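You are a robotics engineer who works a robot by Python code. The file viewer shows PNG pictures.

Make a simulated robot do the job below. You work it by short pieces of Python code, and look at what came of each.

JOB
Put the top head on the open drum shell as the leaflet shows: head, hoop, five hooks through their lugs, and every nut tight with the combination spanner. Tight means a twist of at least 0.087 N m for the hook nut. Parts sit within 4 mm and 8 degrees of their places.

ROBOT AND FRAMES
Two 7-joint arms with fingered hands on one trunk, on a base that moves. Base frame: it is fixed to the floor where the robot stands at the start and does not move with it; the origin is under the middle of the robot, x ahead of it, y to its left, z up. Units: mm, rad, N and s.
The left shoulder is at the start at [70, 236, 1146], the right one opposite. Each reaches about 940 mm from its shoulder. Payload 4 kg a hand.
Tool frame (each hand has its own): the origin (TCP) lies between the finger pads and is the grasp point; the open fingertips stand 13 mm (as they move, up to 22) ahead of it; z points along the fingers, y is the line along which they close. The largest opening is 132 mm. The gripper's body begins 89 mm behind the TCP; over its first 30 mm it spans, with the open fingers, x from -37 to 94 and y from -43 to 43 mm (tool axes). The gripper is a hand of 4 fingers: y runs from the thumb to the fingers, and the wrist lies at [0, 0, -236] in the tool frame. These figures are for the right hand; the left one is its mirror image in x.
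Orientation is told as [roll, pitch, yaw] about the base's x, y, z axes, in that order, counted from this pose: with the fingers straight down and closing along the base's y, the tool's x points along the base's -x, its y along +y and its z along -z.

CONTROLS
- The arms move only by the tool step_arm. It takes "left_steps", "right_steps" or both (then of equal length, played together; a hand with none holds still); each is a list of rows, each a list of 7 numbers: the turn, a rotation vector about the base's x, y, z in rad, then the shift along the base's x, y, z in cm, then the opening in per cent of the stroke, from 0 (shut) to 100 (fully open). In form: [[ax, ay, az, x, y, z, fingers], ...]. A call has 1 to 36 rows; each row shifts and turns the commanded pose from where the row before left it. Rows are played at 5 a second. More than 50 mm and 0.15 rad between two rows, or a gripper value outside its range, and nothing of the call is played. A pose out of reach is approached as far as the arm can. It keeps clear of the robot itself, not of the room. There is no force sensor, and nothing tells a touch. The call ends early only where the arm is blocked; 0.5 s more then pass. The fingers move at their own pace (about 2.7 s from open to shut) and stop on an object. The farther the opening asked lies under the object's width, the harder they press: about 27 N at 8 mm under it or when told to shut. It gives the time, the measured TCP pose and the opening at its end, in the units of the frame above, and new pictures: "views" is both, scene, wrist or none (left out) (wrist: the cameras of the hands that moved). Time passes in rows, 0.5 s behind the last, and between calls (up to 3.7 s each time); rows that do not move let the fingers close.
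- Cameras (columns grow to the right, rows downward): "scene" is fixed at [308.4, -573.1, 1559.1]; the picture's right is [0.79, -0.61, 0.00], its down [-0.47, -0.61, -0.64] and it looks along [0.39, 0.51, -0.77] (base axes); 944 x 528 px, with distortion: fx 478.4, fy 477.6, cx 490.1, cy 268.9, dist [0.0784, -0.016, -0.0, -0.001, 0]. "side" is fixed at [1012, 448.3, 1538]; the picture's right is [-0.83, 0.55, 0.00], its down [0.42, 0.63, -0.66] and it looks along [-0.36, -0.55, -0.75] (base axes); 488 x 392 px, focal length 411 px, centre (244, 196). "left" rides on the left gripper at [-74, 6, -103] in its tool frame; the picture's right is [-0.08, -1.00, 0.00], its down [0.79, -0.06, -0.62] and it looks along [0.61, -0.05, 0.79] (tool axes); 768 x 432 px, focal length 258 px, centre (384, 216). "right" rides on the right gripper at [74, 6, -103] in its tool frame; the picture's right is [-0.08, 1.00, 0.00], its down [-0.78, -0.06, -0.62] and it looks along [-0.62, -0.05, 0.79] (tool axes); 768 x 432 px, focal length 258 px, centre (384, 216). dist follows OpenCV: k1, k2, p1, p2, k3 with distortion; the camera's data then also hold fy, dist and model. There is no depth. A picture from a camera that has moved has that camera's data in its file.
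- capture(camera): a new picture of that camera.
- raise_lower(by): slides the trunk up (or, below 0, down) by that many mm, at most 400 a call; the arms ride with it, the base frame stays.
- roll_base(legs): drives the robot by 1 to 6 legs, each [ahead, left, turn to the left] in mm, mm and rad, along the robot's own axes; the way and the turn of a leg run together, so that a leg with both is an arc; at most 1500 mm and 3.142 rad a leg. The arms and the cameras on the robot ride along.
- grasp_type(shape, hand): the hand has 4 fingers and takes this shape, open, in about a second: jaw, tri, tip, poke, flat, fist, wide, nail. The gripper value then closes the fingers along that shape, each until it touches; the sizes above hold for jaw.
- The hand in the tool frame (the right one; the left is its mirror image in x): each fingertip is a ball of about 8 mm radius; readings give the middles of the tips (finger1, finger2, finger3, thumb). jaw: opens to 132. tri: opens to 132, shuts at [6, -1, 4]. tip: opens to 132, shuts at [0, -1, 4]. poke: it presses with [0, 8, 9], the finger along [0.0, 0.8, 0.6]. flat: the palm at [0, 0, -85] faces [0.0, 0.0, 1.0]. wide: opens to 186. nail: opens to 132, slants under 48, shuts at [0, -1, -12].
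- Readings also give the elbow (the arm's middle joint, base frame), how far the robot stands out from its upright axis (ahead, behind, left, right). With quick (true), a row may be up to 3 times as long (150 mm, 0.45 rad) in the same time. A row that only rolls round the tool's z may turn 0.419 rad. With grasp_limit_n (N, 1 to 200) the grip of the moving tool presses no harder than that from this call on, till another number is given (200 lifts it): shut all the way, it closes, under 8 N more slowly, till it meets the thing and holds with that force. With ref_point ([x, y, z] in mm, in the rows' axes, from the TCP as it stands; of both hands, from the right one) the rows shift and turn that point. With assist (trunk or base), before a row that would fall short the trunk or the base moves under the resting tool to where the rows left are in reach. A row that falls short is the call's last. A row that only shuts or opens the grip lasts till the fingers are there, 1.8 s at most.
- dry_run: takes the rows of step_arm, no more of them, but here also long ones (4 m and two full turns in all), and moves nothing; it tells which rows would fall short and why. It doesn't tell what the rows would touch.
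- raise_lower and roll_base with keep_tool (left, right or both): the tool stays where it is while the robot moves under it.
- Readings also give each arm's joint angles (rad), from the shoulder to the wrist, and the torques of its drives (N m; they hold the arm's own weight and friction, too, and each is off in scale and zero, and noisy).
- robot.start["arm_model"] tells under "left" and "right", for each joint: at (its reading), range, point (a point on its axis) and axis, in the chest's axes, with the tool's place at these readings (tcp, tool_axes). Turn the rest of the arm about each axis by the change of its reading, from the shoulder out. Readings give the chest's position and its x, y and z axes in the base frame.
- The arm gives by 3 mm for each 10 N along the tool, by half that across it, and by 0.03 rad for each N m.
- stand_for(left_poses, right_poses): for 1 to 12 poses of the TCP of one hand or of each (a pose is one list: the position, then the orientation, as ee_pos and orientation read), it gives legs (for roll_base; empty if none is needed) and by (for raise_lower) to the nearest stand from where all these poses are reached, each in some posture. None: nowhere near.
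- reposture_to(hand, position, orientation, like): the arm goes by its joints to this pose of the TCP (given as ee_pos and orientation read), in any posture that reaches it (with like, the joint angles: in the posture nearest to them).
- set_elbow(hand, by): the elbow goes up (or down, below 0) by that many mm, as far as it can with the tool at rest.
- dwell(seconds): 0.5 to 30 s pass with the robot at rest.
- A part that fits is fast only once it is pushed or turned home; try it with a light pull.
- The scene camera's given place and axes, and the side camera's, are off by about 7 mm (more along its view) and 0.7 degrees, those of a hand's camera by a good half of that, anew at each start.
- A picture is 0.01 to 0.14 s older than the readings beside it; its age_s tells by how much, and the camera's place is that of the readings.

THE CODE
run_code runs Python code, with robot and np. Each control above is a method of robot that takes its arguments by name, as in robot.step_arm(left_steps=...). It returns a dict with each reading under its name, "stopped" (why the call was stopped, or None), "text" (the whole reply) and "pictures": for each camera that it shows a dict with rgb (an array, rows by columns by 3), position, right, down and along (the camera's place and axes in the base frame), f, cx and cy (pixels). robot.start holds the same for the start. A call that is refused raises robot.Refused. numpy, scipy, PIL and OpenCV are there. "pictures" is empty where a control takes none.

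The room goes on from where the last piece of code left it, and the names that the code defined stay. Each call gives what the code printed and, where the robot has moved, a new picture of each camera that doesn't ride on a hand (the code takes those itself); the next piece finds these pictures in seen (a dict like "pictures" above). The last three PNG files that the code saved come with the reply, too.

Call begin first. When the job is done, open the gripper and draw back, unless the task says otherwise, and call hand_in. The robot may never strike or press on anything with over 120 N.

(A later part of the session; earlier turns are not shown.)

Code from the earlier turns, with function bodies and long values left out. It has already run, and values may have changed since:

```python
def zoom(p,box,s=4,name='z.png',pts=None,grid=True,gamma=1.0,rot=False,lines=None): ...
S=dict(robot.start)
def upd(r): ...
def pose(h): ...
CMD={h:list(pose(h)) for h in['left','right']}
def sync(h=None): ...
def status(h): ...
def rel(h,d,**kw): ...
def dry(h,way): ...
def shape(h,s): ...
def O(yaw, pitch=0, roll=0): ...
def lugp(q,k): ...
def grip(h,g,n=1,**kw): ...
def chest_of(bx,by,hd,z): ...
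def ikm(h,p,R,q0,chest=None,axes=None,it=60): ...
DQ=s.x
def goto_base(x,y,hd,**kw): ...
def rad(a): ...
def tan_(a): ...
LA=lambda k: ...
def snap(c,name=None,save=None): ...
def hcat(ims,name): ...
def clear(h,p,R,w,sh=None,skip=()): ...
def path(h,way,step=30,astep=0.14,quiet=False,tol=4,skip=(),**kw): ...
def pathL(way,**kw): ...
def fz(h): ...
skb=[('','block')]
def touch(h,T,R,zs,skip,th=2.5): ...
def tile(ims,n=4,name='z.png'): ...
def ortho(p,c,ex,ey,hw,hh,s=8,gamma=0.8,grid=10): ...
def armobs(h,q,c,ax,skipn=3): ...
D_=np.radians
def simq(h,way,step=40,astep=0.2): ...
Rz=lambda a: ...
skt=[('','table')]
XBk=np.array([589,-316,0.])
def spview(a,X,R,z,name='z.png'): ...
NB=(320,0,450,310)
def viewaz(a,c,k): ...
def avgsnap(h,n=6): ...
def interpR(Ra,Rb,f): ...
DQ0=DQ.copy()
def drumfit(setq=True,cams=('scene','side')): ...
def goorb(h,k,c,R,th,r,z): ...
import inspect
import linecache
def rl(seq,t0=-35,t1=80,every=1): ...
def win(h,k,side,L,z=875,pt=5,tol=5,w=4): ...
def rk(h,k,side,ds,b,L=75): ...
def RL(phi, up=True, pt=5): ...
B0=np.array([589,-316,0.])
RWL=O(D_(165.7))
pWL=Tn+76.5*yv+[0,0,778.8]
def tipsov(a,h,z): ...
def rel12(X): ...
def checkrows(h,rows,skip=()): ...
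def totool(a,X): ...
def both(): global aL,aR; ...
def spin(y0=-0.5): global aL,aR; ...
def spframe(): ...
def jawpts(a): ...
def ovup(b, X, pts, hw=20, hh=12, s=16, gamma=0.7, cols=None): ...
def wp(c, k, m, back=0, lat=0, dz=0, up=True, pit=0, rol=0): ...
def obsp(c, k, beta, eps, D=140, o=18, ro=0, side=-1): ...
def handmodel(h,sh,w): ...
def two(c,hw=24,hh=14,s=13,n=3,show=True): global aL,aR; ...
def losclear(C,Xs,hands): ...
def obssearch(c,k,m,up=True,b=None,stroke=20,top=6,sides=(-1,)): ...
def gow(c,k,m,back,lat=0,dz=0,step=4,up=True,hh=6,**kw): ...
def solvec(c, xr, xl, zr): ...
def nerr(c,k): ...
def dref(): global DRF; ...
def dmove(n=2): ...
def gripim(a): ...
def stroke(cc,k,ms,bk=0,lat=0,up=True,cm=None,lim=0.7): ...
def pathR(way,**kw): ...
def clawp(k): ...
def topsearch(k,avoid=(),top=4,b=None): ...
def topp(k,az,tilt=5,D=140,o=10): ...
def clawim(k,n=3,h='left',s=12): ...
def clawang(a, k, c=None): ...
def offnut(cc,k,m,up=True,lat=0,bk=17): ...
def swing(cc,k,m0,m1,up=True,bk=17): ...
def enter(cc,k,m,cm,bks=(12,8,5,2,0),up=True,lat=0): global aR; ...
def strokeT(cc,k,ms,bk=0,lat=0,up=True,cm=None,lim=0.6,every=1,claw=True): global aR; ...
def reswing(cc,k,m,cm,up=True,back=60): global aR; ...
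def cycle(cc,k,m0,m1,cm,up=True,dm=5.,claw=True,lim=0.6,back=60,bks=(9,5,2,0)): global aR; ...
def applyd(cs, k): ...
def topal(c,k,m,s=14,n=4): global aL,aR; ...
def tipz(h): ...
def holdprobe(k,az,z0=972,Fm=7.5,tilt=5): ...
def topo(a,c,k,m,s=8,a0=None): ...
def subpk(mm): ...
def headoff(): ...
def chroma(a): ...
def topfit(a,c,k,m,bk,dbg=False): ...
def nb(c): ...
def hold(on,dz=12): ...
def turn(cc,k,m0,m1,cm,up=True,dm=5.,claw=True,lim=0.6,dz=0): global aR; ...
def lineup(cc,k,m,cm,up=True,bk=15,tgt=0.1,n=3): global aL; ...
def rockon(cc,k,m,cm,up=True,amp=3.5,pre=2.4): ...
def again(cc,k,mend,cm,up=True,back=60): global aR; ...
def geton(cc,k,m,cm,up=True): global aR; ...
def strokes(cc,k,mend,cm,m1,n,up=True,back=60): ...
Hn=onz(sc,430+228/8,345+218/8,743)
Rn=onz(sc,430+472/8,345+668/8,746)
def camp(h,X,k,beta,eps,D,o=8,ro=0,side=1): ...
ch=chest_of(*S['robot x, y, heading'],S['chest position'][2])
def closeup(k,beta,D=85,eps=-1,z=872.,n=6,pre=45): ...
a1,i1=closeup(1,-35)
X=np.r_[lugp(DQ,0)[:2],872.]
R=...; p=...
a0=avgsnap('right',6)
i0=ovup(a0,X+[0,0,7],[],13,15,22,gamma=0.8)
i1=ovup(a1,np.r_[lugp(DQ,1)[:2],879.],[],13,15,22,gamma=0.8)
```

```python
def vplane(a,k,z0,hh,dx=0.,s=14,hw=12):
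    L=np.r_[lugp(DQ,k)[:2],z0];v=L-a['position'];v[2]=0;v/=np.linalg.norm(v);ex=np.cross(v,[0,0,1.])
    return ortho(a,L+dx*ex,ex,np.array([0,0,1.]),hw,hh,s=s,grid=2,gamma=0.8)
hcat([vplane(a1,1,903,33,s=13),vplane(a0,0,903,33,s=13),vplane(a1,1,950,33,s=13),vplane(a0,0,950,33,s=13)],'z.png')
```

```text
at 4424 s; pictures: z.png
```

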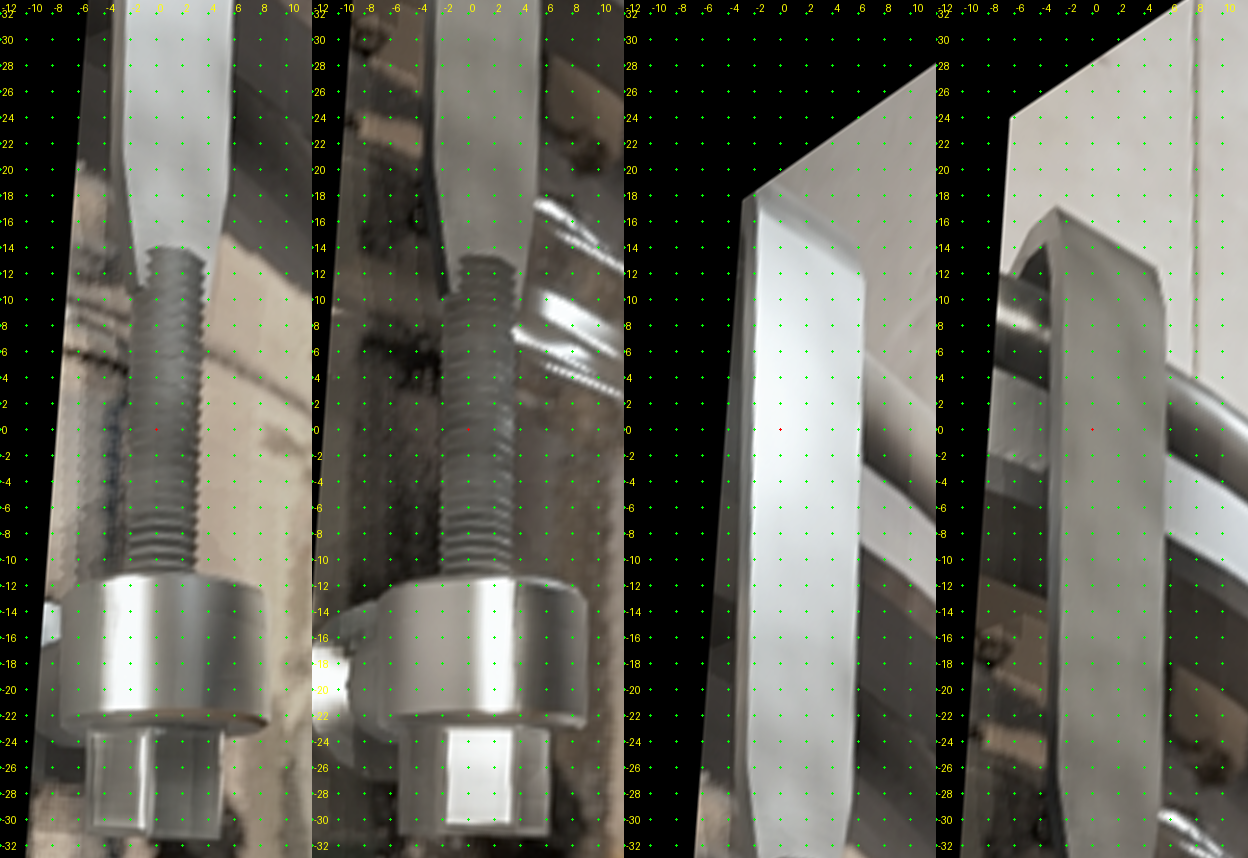

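```python
Az=LA(0)+D_(38);Rp=RL(np.degrees(Az)-180,pt=0);cP=np.r_[DQ[:2],885.]
def pp(r):return cP+(r+14)*rad(Az),Rp
wr=[(CMD['right'][0]+22*rad(LA(0)+D_(30)),CMD['right'][1]),pp(125),pp(100)];print(dry('right',wr)[:40]);pathR(wr,step=15,quiet=True)
dref();L=[]
for r in np.arange(98,80,-1.):
    path('right',[pp(r)],step=2,quiet=True,skip=[('tip','shell'),('dist','shell')],tol=0);J,tq=fz('right');d=dmove(1);e=(pose('right')[0]-CMD['right'][0])@rad(Az);L.append((r,e,tq,d))
    if np.hypot(*d[:2])>4.5:break
base=np.mean([l[2] for l in L[1:7]],0)
for r,e,tq,d in L:
    F=-np.linalg.lstsq(J[:6],(tq-base)[:6],rcond=None)[0];print(r,round(e,1),np.round([F@rad(Az),F@tan_(Az),F[2]],1),d,np.round(tq-base,2))
path('right',[pp(110)],step=5,quiet=True,skip=[('tip','shell'),('dist','shell')],tol=-9);print(dmove(2))
```

```text
every row is in reach
right fingertips a
98.0 2.1 [-0.2  0.3 -0. ] [ 0. -0.  0.] [-0.27 -0.12  0.06  0.06 -0.1   0.15  0.04]
97.0 0.9 [ 0.  -0.1  0. ] [ 0.01 -0.    0.  ] [ 0.24  0.13 -0.18 -0.    0.04 -0.08 -0.03]
96.0 0.3 [-0.9 -0.1 -0.2] [ 0.01 -0.    0.  ] [ 0.03  0.28  0.03  0.05  0.01  0.03 -0.04]
95.0 1.4 [-0.2  0.3 -0.4] [ 0. -0.  0.] [ 0.06 -0.18  0.09  0.39 -0.06 -0.02  0.07]
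94.0 -0.2 [ 1.7 -0.1  0.5] [ 0. -0. -0.] [ 0.07 -0.35 -0.1  -0.29 -0.02 -0.01  0.02]
93.0 1.1 [ 0.5 -0.3  0.4] [-0.  0. -0.] [ 0.01  0.06 -0.   -0.3  -0.03 -0.03 -0.02]
92.0 2.1 [-1.2  0.2 -0.3] [-0. -0. -0.] [-0.42  0.04  0.18  0.17  0.08  0.1   0.02]
91.0 1.8 [-1.2  0.9 -0.7] [-0. -0. -0.] [-0.38 -0.32 -0.08  0.6   0.18  0.23 -0.03]
90.0 0.7 [ 0.2  0.5 -0.3] [ 0.    0.01 -0.  ] [-0.11 -0.4   0.04  0.34 -0.03  0.03  0.01]
89.0 0.9 [ 1.2 -0.3 -0. ] [-0.  0. -0.] [ 0.24 -0.27  0.36 -0.12 -0.11  0.09  0.08]
88.0 1.7 [ 1.3  0.3 -0.3] [-0.    0.02  0.01] [ 0.52 -0.52 -0.17  0.29  0.02  0.12  0.06]
87.0 2.4 [3.8 0.6 1. ] [-0.    0.03  0.  ] [-0.26 -1.32 -0.23 -0.16 -0.26 -0.01  0.05]
86.0 2.5 [5.9 1.  0.2] [ 0.36  0.51 -0.08] [ 1.   -2.   -0.48  0.45 -0.16  0.04  0.08]
85.0 1.9 [ 3.3  0.6 -0.8] [ 1.13  1.41 -0.15] [ 1.29 -1.21 -0.15  0.75 -0.05  0.07  0.03]
84.0 3.4 [ 3.6 -0.2  0.8] [ 2.08  2.02 -0.07] [ 0.3  -0.86 -0.05 -0.41 -0.07  0.02 -0.03]
83.0 4.4 [ 2.8 -0.9 -0.7] [ 2.12  2.04 -0.07] [ 1.22 -0.57  0.78  0.14  0.13 -0.21  0.04]
82.0 3.0 [5.9 0.5 0.8] [3.33 2.8  0.01] [ 0.32 -1.94 -0.07 -0.07 -0.04  0.01 -0.02]
81.0 4.4 [ 5.   0.4 -0.2] [ 3.9   3.41 -0.01] [ 1.28 -1.58 -0.18  0.44 -0.05  0.03  0.13]
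[ 3.91  3.41 -0.  ]
at 4457 s; pictures: scene, side
```

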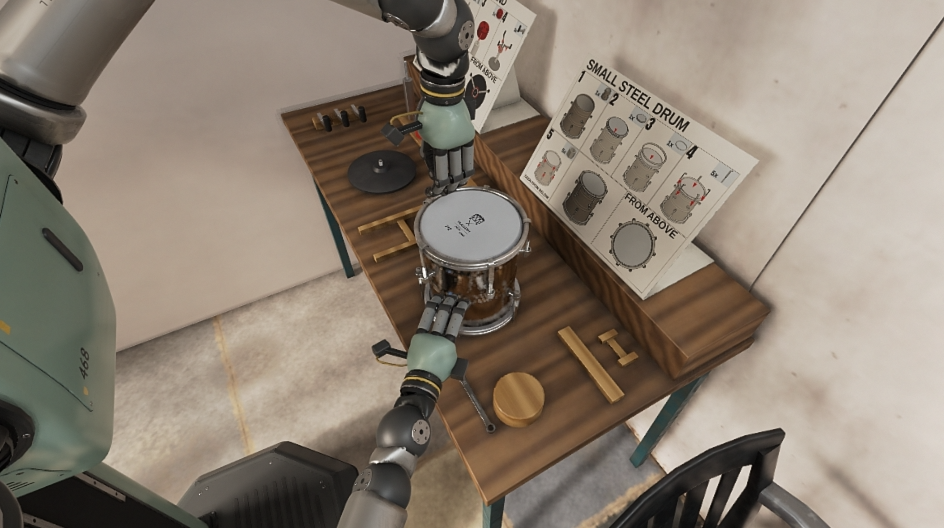

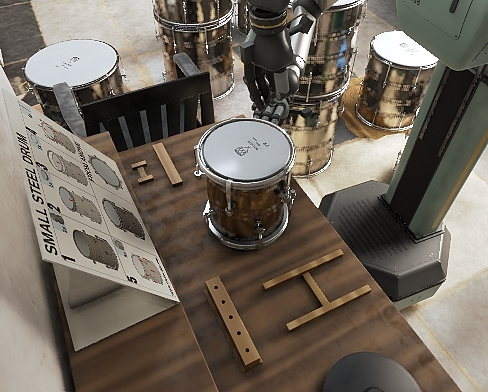

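```python
applyd([],0);print(DQ,DQ-DQ0)
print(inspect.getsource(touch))
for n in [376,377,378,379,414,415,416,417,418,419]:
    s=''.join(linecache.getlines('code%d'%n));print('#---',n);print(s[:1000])
```

```text
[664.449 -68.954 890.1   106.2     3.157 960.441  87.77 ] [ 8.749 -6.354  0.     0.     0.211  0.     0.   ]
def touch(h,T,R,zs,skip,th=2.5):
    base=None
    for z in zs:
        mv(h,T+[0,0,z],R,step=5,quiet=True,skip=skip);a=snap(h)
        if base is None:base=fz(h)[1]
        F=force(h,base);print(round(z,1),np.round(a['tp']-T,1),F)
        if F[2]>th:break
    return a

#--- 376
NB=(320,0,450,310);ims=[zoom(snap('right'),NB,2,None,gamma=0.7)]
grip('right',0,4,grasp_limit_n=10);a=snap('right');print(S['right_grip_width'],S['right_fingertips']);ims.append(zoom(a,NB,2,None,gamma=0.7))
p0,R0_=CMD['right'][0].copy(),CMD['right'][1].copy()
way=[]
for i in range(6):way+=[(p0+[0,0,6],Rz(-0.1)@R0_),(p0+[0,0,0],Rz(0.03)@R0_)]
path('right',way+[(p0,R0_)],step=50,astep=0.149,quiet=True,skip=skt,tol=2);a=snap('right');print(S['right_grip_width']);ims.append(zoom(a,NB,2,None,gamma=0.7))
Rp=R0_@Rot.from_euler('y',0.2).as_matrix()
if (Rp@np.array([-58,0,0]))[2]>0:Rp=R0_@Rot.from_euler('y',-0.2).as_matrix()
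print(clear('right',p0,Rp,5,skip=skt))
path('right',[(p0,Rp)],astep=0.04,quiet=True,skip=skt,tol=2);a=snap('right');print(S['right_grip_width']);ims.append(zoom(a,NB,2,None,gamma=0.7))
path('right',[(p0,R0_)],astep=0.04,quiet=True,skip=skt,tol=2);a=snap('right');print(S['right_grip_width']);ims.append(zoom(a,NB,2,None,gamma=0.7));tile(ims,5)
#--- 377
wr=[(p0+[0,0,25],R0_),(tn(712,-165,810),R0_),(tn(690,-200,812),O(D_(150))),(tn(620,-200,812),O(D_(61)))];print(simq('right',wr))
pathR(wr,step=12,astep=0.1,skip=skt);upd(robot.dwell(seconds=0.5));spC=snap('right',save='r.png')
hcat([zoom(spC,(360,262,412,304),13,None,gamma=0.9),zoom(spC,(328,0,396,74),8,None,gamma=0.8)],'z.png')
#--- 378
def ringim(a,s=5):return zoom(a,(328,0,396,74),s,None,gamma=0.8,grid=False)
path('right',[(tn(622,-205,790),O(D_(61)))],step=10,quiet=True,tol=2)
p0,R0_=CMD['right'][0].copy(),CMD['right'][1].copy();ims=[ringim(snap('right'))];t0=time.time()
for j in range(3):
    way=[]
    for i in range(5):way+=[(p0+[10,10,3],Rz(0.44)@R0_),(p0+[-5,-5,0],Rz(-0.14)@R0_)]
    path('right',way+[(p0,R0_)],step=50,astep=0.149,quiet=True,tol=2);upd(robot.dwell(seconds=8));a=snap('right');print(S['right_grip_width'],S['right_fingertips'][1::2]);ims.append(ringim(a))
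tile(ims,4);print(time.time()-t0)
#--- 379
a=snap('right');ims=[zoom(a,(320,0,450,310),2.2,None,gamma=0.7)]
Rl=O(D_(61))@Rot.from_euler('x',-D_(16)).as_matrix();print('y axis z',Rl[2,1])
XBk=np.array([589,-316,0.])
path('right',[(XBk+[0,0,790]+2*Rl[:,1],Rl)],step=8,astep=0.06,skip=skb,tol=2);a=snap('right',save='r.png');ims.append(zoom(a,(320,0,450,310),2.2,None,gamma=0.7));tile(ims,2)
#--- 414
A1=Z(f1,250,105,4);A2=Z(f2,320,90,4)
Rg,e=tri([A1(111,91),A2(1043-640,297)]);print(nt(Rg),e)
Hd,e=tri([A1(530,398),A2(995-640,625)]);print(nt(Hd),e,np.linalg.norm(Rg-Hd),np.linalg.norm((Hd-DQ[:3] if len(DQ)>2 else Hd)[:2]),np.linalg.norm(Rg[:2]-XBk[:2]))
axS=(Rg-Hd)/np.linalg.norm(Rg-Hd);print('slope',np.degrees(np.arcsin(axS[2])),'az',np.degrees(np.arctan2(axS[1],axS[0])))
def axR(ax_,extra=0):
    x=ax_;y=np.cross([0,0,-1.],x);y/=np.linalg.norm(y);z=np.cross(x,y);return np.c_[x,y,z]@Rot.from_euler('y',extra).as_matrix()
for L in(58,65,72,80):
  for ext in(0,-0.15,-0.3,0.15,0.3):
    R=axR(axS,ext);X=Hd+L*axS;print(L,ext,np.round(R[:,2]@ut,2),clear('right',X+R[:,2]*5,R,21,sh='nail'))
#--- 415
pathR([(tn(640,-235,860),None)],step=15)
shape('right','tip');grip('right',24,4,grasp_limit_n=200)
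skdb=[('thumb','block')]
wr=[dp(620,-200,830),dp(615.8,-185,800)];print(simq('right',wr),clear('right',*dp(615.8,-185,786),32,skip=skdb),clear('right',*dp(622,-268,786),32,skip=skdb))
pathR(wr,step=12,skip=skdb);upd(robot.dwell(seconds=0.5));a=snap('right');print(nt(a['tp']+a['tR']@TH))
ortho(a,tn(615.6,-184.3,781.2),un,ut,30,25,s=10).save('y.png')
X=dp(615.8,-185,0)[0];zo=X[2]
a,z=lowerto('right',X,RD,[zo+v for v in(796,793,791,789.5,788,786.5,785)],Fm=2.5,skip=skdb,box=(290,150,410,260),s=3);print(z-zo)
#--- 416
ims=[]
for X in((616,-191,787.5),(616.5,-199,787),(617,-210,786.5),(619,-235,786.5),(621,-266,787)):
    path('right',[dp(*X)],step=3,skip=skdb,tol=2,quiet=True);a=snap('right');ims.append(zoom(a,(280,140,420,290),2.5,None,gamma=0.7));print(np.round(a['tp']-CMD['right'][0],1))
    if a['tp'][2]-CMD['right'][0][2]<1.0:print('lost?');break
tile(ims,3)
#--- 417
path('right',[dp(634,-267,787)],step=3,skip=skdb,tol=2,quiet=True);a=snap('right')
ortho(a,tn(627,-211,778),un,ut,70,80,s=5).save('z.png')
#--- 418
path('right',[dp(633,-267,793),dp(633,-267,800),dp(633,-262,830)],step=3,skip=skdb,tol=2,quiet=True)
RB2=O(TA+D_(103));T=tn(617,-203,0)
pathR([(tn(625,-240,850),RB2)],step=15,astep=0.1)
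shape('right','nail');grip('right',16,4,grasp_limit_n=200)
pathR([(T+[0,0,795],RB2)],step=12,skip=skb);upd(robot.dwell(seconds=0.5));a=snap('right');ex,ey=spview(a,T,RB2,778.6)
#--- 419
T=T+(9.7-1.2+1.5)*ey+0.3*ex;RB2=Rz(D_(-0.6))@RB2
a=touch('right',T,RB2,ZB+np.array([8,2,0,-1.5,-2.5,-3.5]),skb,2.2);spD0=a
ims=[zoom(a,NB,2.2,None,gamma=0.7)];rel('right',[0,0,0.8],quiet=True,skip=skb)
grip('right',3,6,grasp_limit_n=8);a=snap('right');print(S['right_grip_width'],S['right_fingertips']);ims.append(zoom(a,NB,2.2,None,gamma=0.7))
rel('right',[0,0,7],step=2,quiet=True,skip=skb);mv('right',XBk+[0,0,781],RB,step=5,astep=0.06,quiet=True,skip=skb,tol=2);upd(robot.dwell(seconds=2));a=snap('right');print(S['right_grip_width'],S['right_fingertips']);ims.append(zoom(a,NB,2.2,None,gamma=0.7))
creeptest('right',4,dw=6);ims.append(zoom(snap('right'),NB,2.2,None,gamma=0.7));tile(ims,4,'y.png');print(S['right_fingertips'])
at 4460 s; pictures: none, as the robot has not moved
```

```python
ax_=(Hn-Rn)*[1,1,0];ax_/=np.linalg.norm(ax_);azS=np.arctan2(ax_[1],ax_[0]);RN=O(azS);XS=np.r_[Hn[:2],0]-57.5*ax_;print(np.degrees(azS),XS)
p0_,R0_=CMD['right']
wr=[(p0_+60*rad(Az)+[0,0,10],R0_),(np.array([490,-260,900.]),interpR(R0_,RN,0.6)),(XS+[-10,-10,870],RN)];print(simq('right',wr),dry('right',wr)[:40],clear('right',XS+[0,0,739],RN,21,sh='nail',skip=skt))
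pathR(wr,step=25,quiet=True)
shape('right','nail');grip('right',16,4,grasp_limit_n=200);print(S['right_grip_width'],S['right_fingertips'])
pathR([(XS+[0,0,765],RN)],step=15,skip=skt,quiet=True);upd(robot.dwell(seconds=0.5));a=avgsnap('right',2);ex,ey=spview(a,XS,RN,745.0);print(ex,ey)
```

```text
80.52735919284854 [ 515.111 -252.086    0.   ]
((0.32, 5, 11), (17, 'stack', 6), array([ 1.92,  0.36, -2.1 ,  1.77, -1.12,  0.24, -0.23])) every row is in reach
right fingertips a (7.4, 'thumb', 'block')
21.4 [[22.7, 104.1, -12.8], [1.0, 18.9, -10.8], [-22.6, 100.5, -9.6], [0.6, -20.5, -12.1]]
tp rel [  2.8   1.7 764.6]
[-0.165 -0.986  0.   ] [ 0.986 -0.165  0.   ]
at 4474 s; pictures: scene, side, z.png
```

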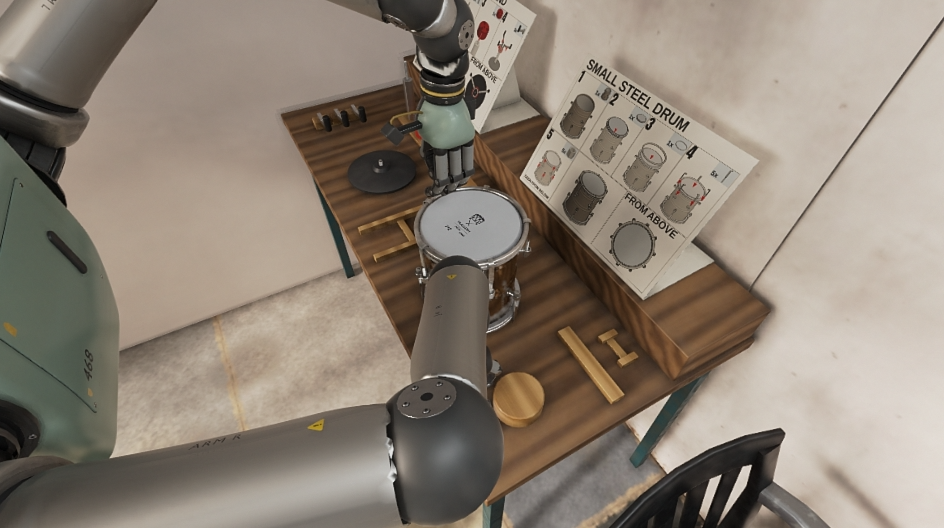

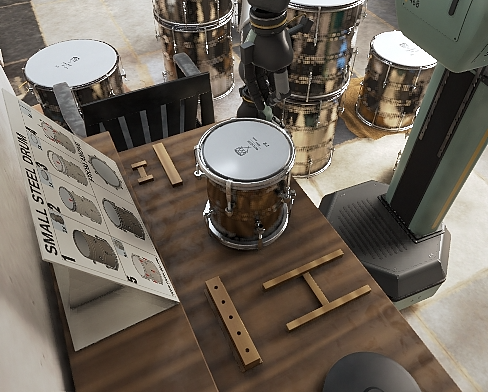

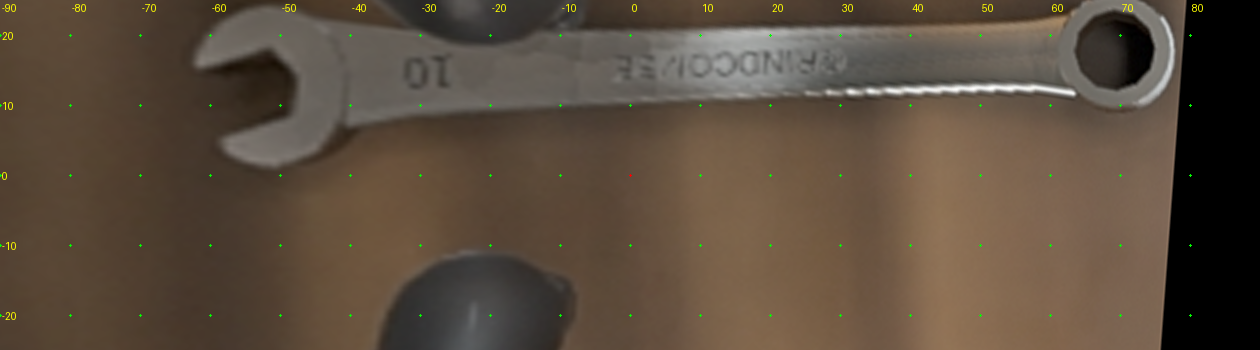

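```python
er=np.array([2.8,1.7]);RN2=Rz(D_(2.2))@RN
def Tat(x,y):return XS+(x-er[0])*ex+(y-er[1]+0.8)*ey
T1=Tat(-14,14.6);print([clear('right',Tat(x,15)+[0,0,739],RN2,21,skip=skt) for x in(-20,-14,-8,4)])
pathR([(T1+[0,0,765],RN2)],step=10,skip=skt,quiet=True);a=touch('right',T1,RN2,740+np.array([8,3,0,-1.5,-2.5,-3.5,-4.5]),skt,2.5)
ims=[zoom(a,NB,2.2,None,gamma=0.7)];rel('right',[0,0,0.8],quiet=True,skip=skt)
grip('right',3,6,grasp_limit_n=6);a=snap('right');print(S['right_grip_width']);ims.append(zoom(a,NB,2.2,None,gamma=0.7))
rel('right',[0,0,1.5],quiet=True,skip=skt);rel('right',-24*ex-6*ey,step=4,quiet=True,skip=skt);a=snap('right');ims.append(zoom(a,NB,2.2,None,gamma=0.7))
rel('right',[0,0,-1.2],quiet=True,skip=skt);grip('right',16,3);rel('right',[0,0,22],step=8,quiet=True,skip=skt);upd(robot.dwell(seconds=0.5));a=avgsnap('right',2);tile(ims,3,'y.png')
XS2=XS-20*ex+9*ey;ex,ey=spview(a,XS2,RN2,745.0);print(np.round([(a['tp']-CMD['right'][0])@v for v in(ex,ey)],1))
```

```text
[(23.1, 'thumb', 'block'), (17.4, 'thumb', 'block'), (11.7, 'thumb', 'block'), (0.7, 'thumb', 'block')]
748.0 [  0.3  -1.9 747.6] [-0. -0. -0.]
743.0 [  0.5  -1.4 743.3] [ 0.6  0.1 -1.4]
740.0 [ -0.2  -1.9 740.3] [-0.3 -0.2  0.2]
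738.5 [  0.6  -1.7 738. ] [ 0.6 -0.  -1.6]
737.5 [  0.6  -1.6 738. ] [ 0.4 -0.1 -1.1]
736.5 [  0.2  -0.5 737.7] [-0.1 -1.   1.2]
735.5 [  0.2  -0.5 737.7] [ 1.  -0.6  0. ]
7.2
tp rel [-18.7  -0.4 759.3]
[2.2 0.1]
at 4488 s; pictures: scene, side, y.png, z.png
```

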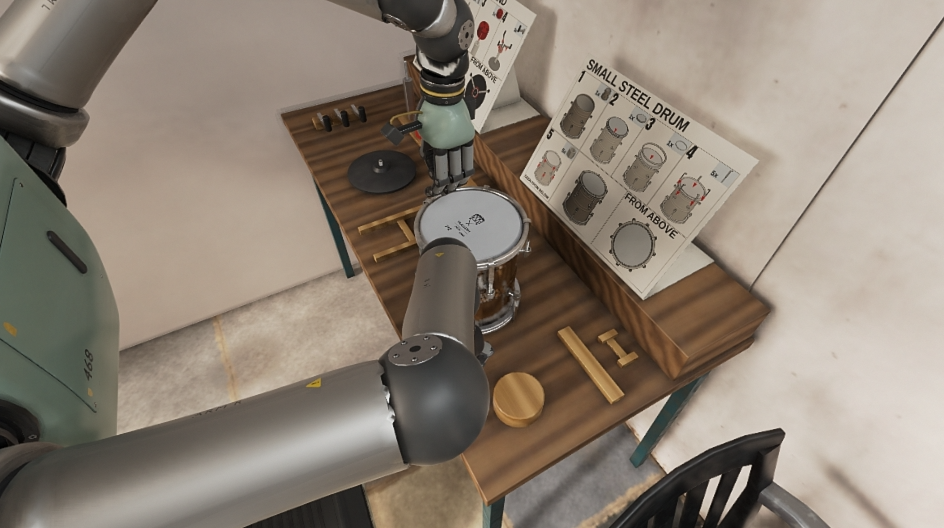

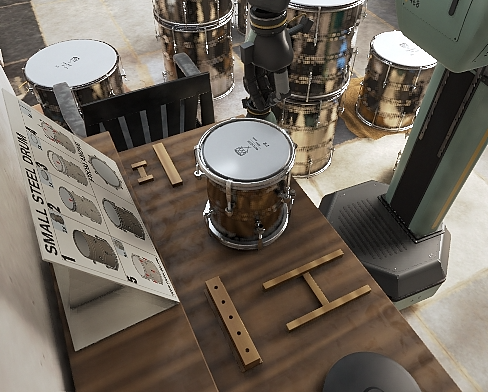

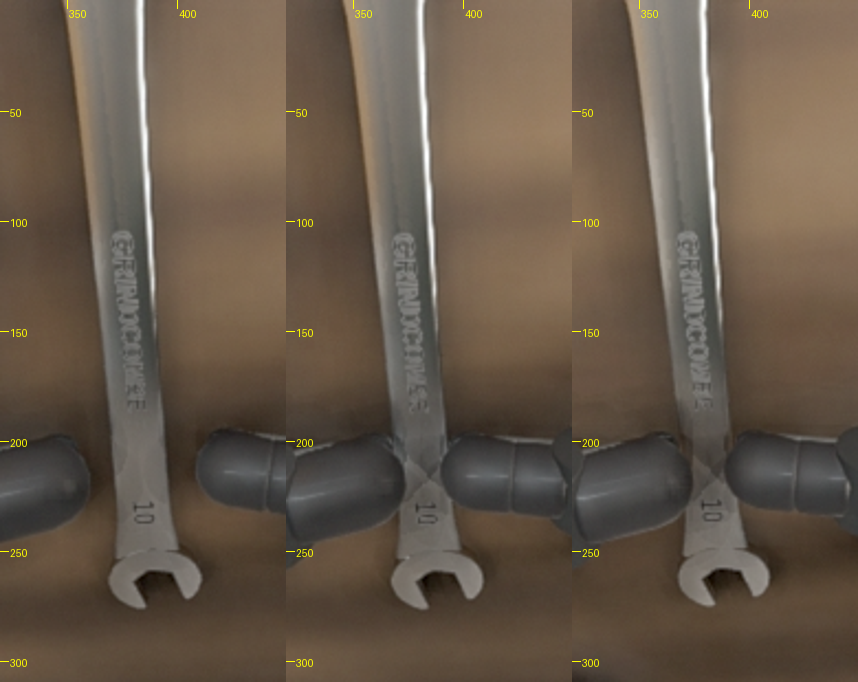

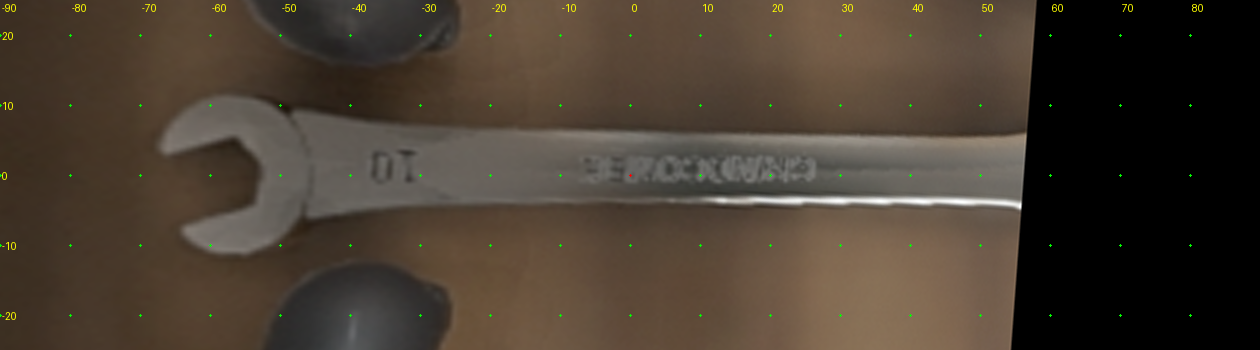

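```python
T2=XS2-3.2*ex+0.3*ey;print(clear('right',T2+[0,0,739],RN2,21,skip=skt))
pathR([(T2+[0,0,757],RN2)],step=10,skip=skt,quiet=True);a=touch('right',T2,RN2,740+np.array([6,1,-1.5,-3,-4.3]),skt,2.5)
ims=[zoom(a,NB,2.2,None,gamma=0.7)];rel('right',[0,0,0.8],quiet=True,skip=skt)
grip('right',2.02,6,grasp_limit_n=8);a=snap('right');print(S['right_grip_width']);ims.append(zoom(a,NB,2.2,None,gamma=0.7))
rel('right',[0,0,9],step=2,quiet=True,skip=skt);a=snap('right');print(S['right_grip_width']);ims.append(zoom(a,NB,2.2,None,gamma=0.7))
tile(ims,3,'y.png');print(clear('right',XBk+[0,0,774],RN2,21,skip=skb))
```

```text
(25.1, 'thumb', 'block')
746.0 [  0.   -2.5 746.9] [-0. -0. -0.]
741.0 [  0.3  -1.6 741.4] [-0.   0.2  1.1]
738.5 [  0.2  -2.  739.2] [-0.3 -1.1  1.6]
737.0 [  0.1  -1.4 737.6] [ 0.1 -0.4  2.1]
735.7 [  0.1  -1.5 737.4] [-1.1 -0.7  6.3]
5.7
3.7
(36.5, 'thumbtip', 'table')
at 4495 s; pictures: scene, side, y.png
```

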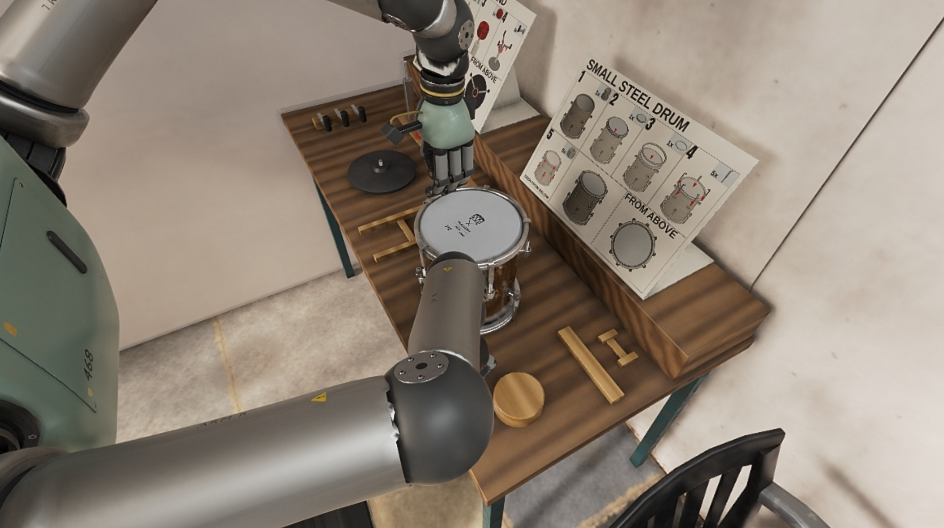

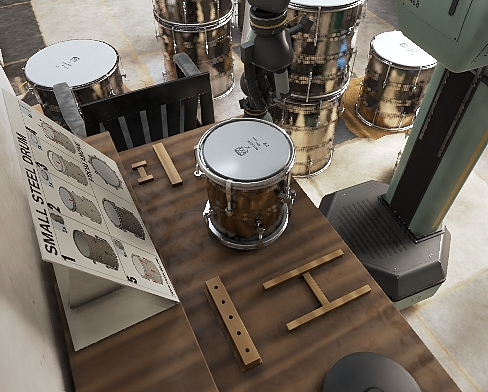

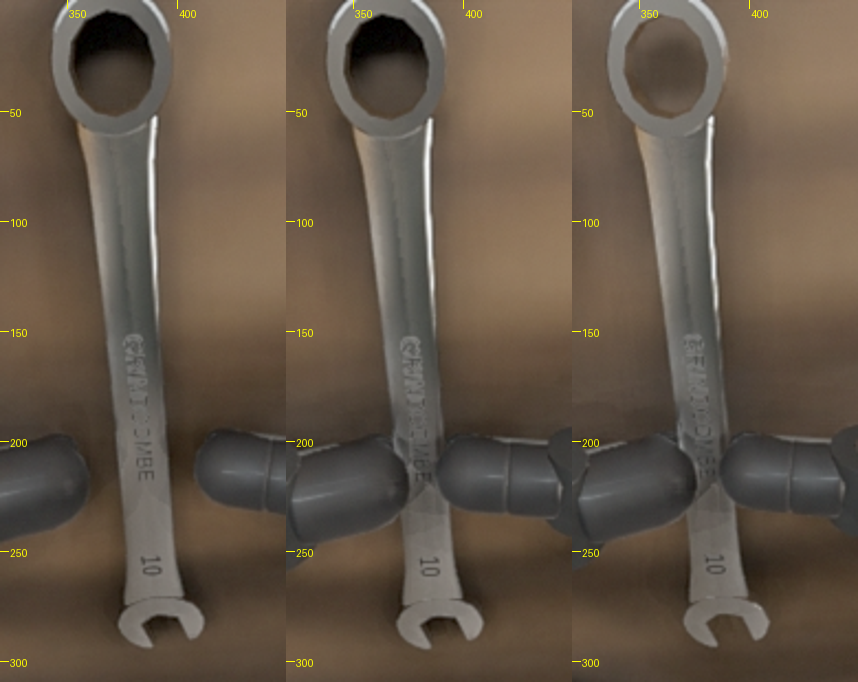

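```python
pathR([(T2+[0,0,792],RN2),(XBk+[0,0,790]-2*ex,RN2)],step=12,skip=skb+skt,quiet=True)
path('right',[(XBk+[0,0,781]-2*ex,RN2),(XBk+[0,0,773.8]-2*ex,RN2)],step=2,skip=skb,tol=2,quiet=True);a=snap('right');ims=[zoom(a,NB,2.2,None,gamma=0.7)]
grip('right',8,2,grasp_limit_n=5);grip('right',16,2);rel('right',[0,0,25],step=6,quiet=True,skip=skb);a=snap('right');ims.append(zoom(a,NB,2.2,None,gamma=0.7));tile(ims,2,'y.png')
pathR([(XBk+[-20,-30,900],RN2),(np.array([520,-420,1000.]),RN2)],step=25,quiet=True,skip=skb)
shape('right','jaw');grip('right',20,2,grasp_limit_n=12)
wr=[(np.array([470,-480,1030.]),RL(55))];print(simq('right',wr),dry('right',wr)[:50])
```

```text
((0.23, 5, 0), (102, 'stack', 10), array([ 0.58,  1.5 , -1.1 ,  1.72,  0.46,  1.  ,  1.46])) every row is in reach
right fingertips at the last
at 4510 s; pictures: scene, side, y.png
```

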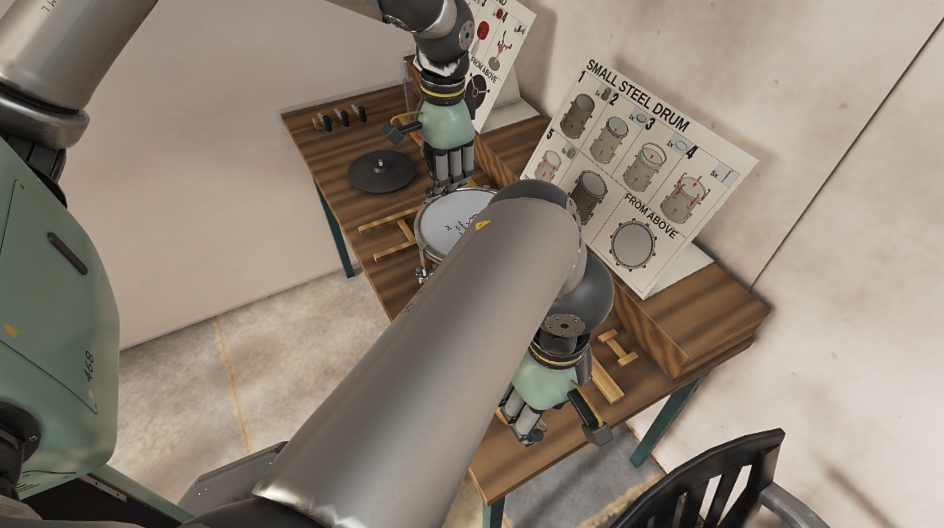

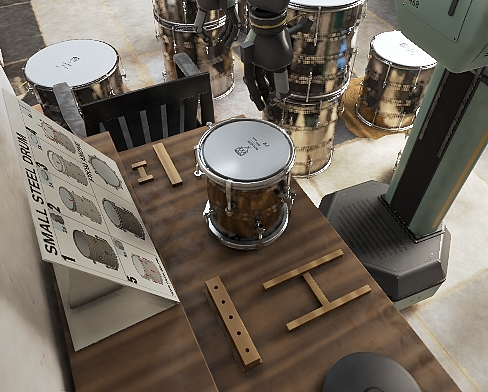

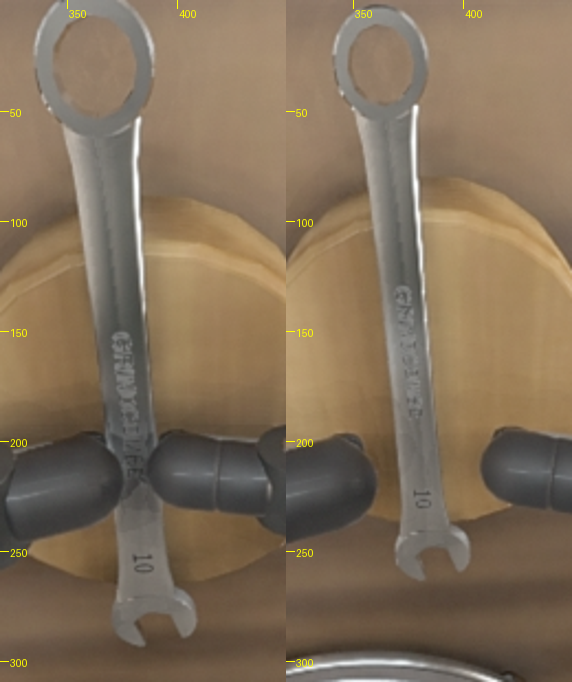

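```python
wr=[(np.array([470,-430,1030.]),interpR(CMD['right'][1],RL(60),0.5)),(np.array([400,-420,1040.]),RL(60))];print(simq('right',wr),dry('right',wr)[:30]);pathR(wr,step=30,quiet=True)
pathL([(np.array([500,-40,1090.]),O(D_(175)))],step=30,quiet=True);shape('left','wide');grip('left',80,3,grasp_limit_n=8)
goto_base(131,-145,-0.3)
wl=[(np.array([570,-310,1000.]),O(D_(172))),(np.array([589,-316,815.]),O(D_(172)))];print(simq('left',wl),dry('left',wl)[:30])
pathL(wl,step=30,quiet=True);upd(robot.dwell(seconds=0.5));a=avgsnap('left',3);print(status('left'))
e1,e2=rad(D_(82)),rad(D_(172));ortho(a,np.array([589,-316,777.5]),e1,e2,95,30,s=7).save('z.png');print(rel12(a['position']))
```

```text
((0.23, 5, 0), (102, 'stack', 11), array([ 1.23,  1.67, -1.81,  1.99,  0.41,  0.98,  1.35])) every row is in reach
right fi
hand-hand (332.2, 'fin', 'fintip')
base None [127.4, -146.7, -0.296] [[609.2, -176.9, 1089.8], [470.7, -545.3, 1038.8]]
((0.34, 5, 0), (98, 'hook1', 23), array([ 1.85,  0.  , -2.16,  1.62, -0.97,  0.25,  1.77])) every row is in reach
left fin
hand-hand (156.1, 'fin', 'thumbtip')
left p=[ 589.2 -315.2  815.4] o=[-0.003  0.     3.004] w=146.9 err=[0.2 0.8 0.4] aerr=[ 0.003 -0.     0.002] q=[ 1.88 -0.01 -2.18  1.64 -0.94  0.26  1.8 ]
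[ -8.8  67.6 916.7]
at 4525 s; pictures: scene, side, z.png
```

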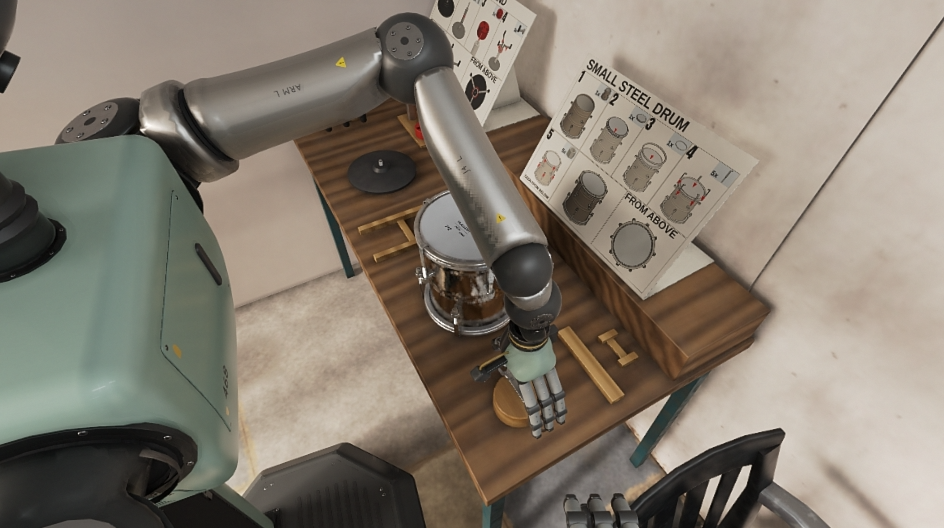

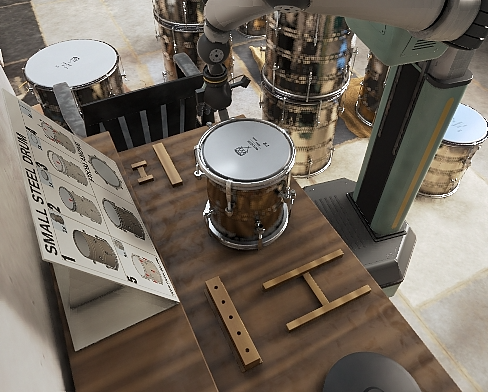

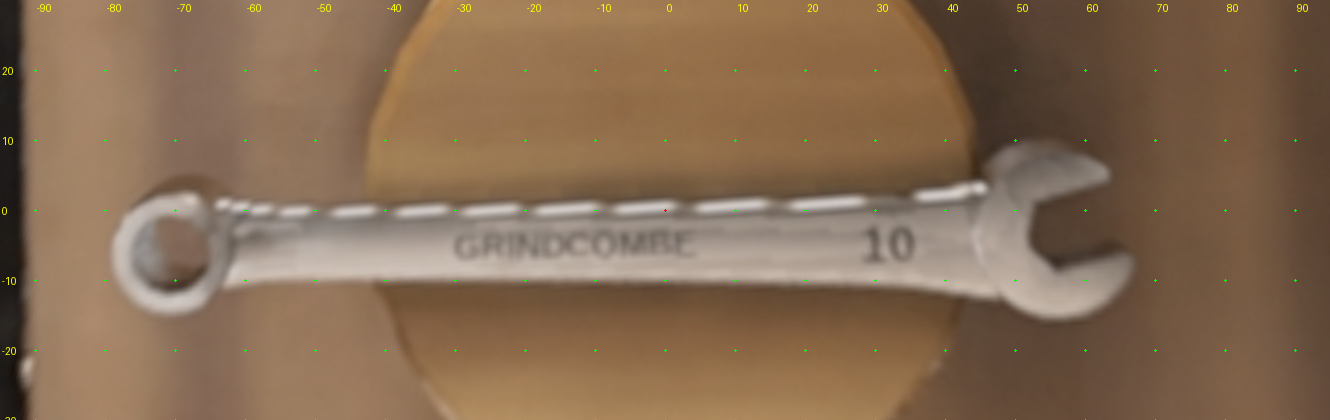

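```python
def widepick(Tn12,ydeg,z=778.4):
    global pWL,RWL
    Tn=B0+Tn12[0]*e1+Tn12[1]*e2;RWL=O(np.arctan2(e1[1],e1[0])+D_(ydeg-90));pWL=Tn+76.5*RWL[:,1]+[0,0,z]
    path('left',[(pWL+[0,0,18],RWL)],step=12,quiet=True,tol=2);upd(robot.dwell(seconds=0.5));e=[pose('left')[0]-CMD['left'][0]]
    path('left',[(pWL+[0,0,9],RWL)],step=5,quiet=True,tol=2);e.append(pose('left')[0]-CMD['left'][0]);e=np.mean(e,0);print('err',np.round(e,1));pWL=pWL-e
    path('left',[(pWL,RWL)],step=5,quiet=True,tol=2);upd(robot.dwell(seconds=0.5));a=avgsnap('left',2);i1=zoom(a,(130,130,640,270),2.3,None,gamma=0.7)
    grip('left',75,3,grasp_limit_n=8);a=avgsnap('left',2);print(S['left_grip_width'],[rel12(x) for x in tipsov(a,'left',0)]);tile([i1,zoom(a,(130,130,640,270),2.3,None,gamma=0.7)],1)
widepick((72.1,1.3),187.2)
```

```text
err [ 1.2 -0.5  0. ]
140.0 [array([-82.8,   6. , 775.8]), array([-81.4, -17.2, 776.7]), array([-78.7, -40.4, 777.2]), array([ 73.9,   2.1, 777.2])]
at 4530 s; pictures: scene, side, z.png
```

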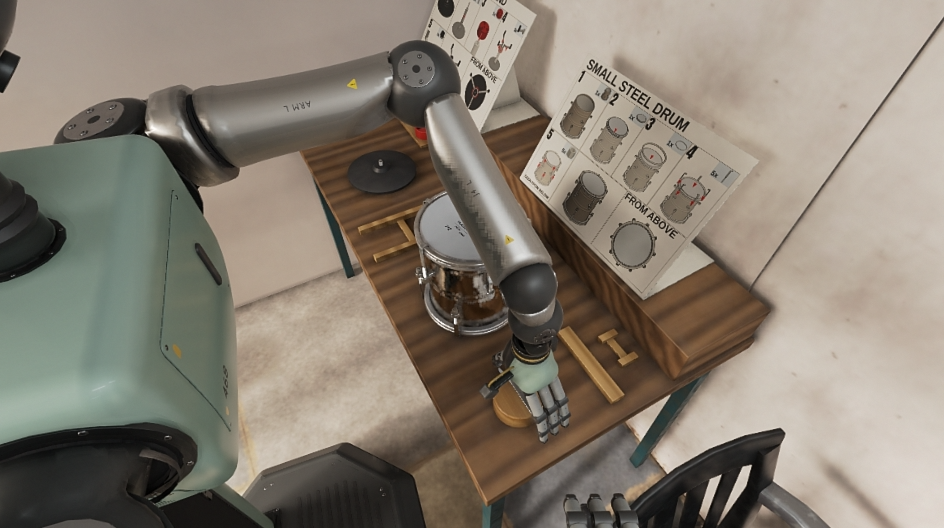

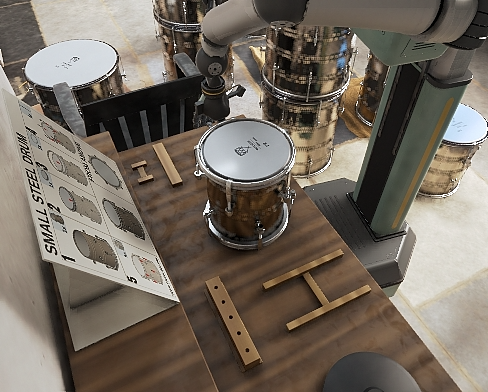

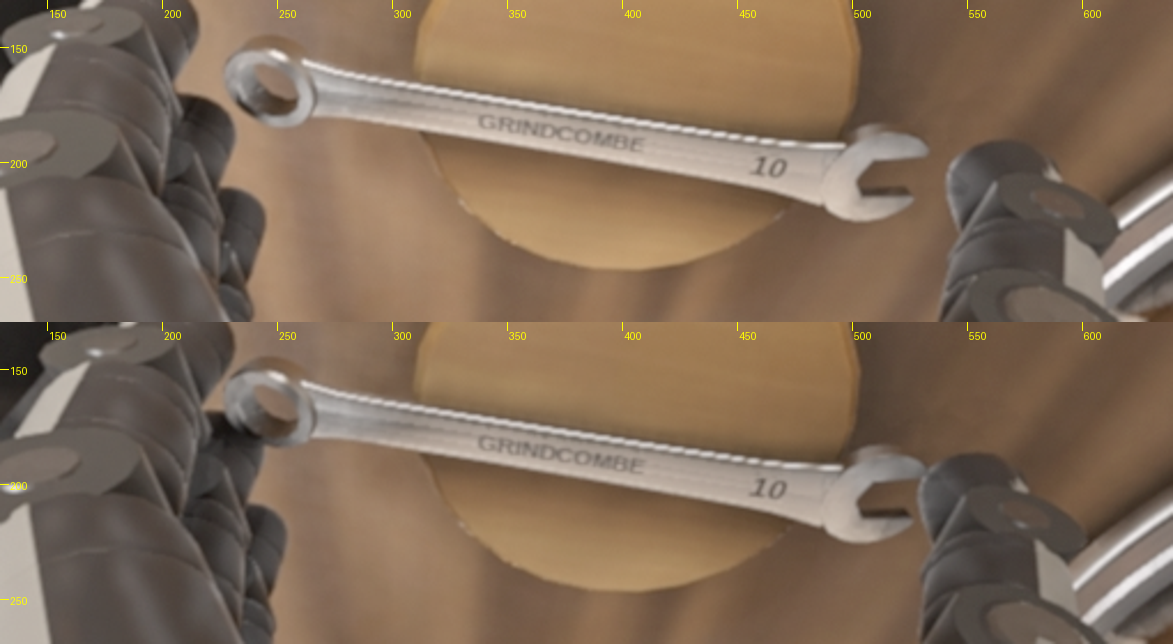

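```python
grip('left',71,3,grasp_limit_n=8);grip('left',66,4,grasp_limit_n=8);print(S['left_grip_width'],S['left_fingertips'])
path('left',[(pWL+[0,0,12],RWL)],step=3,quiet=True,tol=2);a=snap('left');i1=zoom(a,(130,130,640,270),2.3,None,gamma=0.7)
RHO=O(D_(75.9));pHO=np.array([575,-290,960.])
wl=[(pWL+[0,0,60],RWL),(np.array([578,-305,900.]),O(D_(135))),(pHO,RHO)];print(simq('left',wl))
pathL(wl,step=15,astep=0.1,quiet=True);upd(robot.dwell(seconds=0.5));aL=avgsnap('left',3);print(S['left_grip_width'],S['left_fingertips'])
tile([i1,zoom(aL,(130,130,640,270),2.3,None,gamma=0.7)],1,'y.png')
X0=aL['tp']+aL['tR']@np.array([0,0,0.5]);ortho(aL,X0,-aL['tR'][:,1],-aL['tR'][:,0],85,25,s=8).save('z.png')
```

```text
130.8 [[-22.9, 75.0, 5.3], [0.4, 69.3, 7.0], [23.1, 68.6, 7.2], [0.2, -71.8, 5.1]]
((0.4, 2, 0), (97, 'hook1', 24), array([ 2.23,  0.09, -2.13,  1.84, -0.93,  0.52,  0.21]))
hand-hand (183.4, 'fin', 'thumbtip')
129.2 [[-22.7, 74.6, 5.3], [0.4, 69.3, 7.0], [23.6, 68.4, 7.0], [0.1, -72.9, 4.3]]
at 4539 s; pictures: scene, side, y.png, z.png
```

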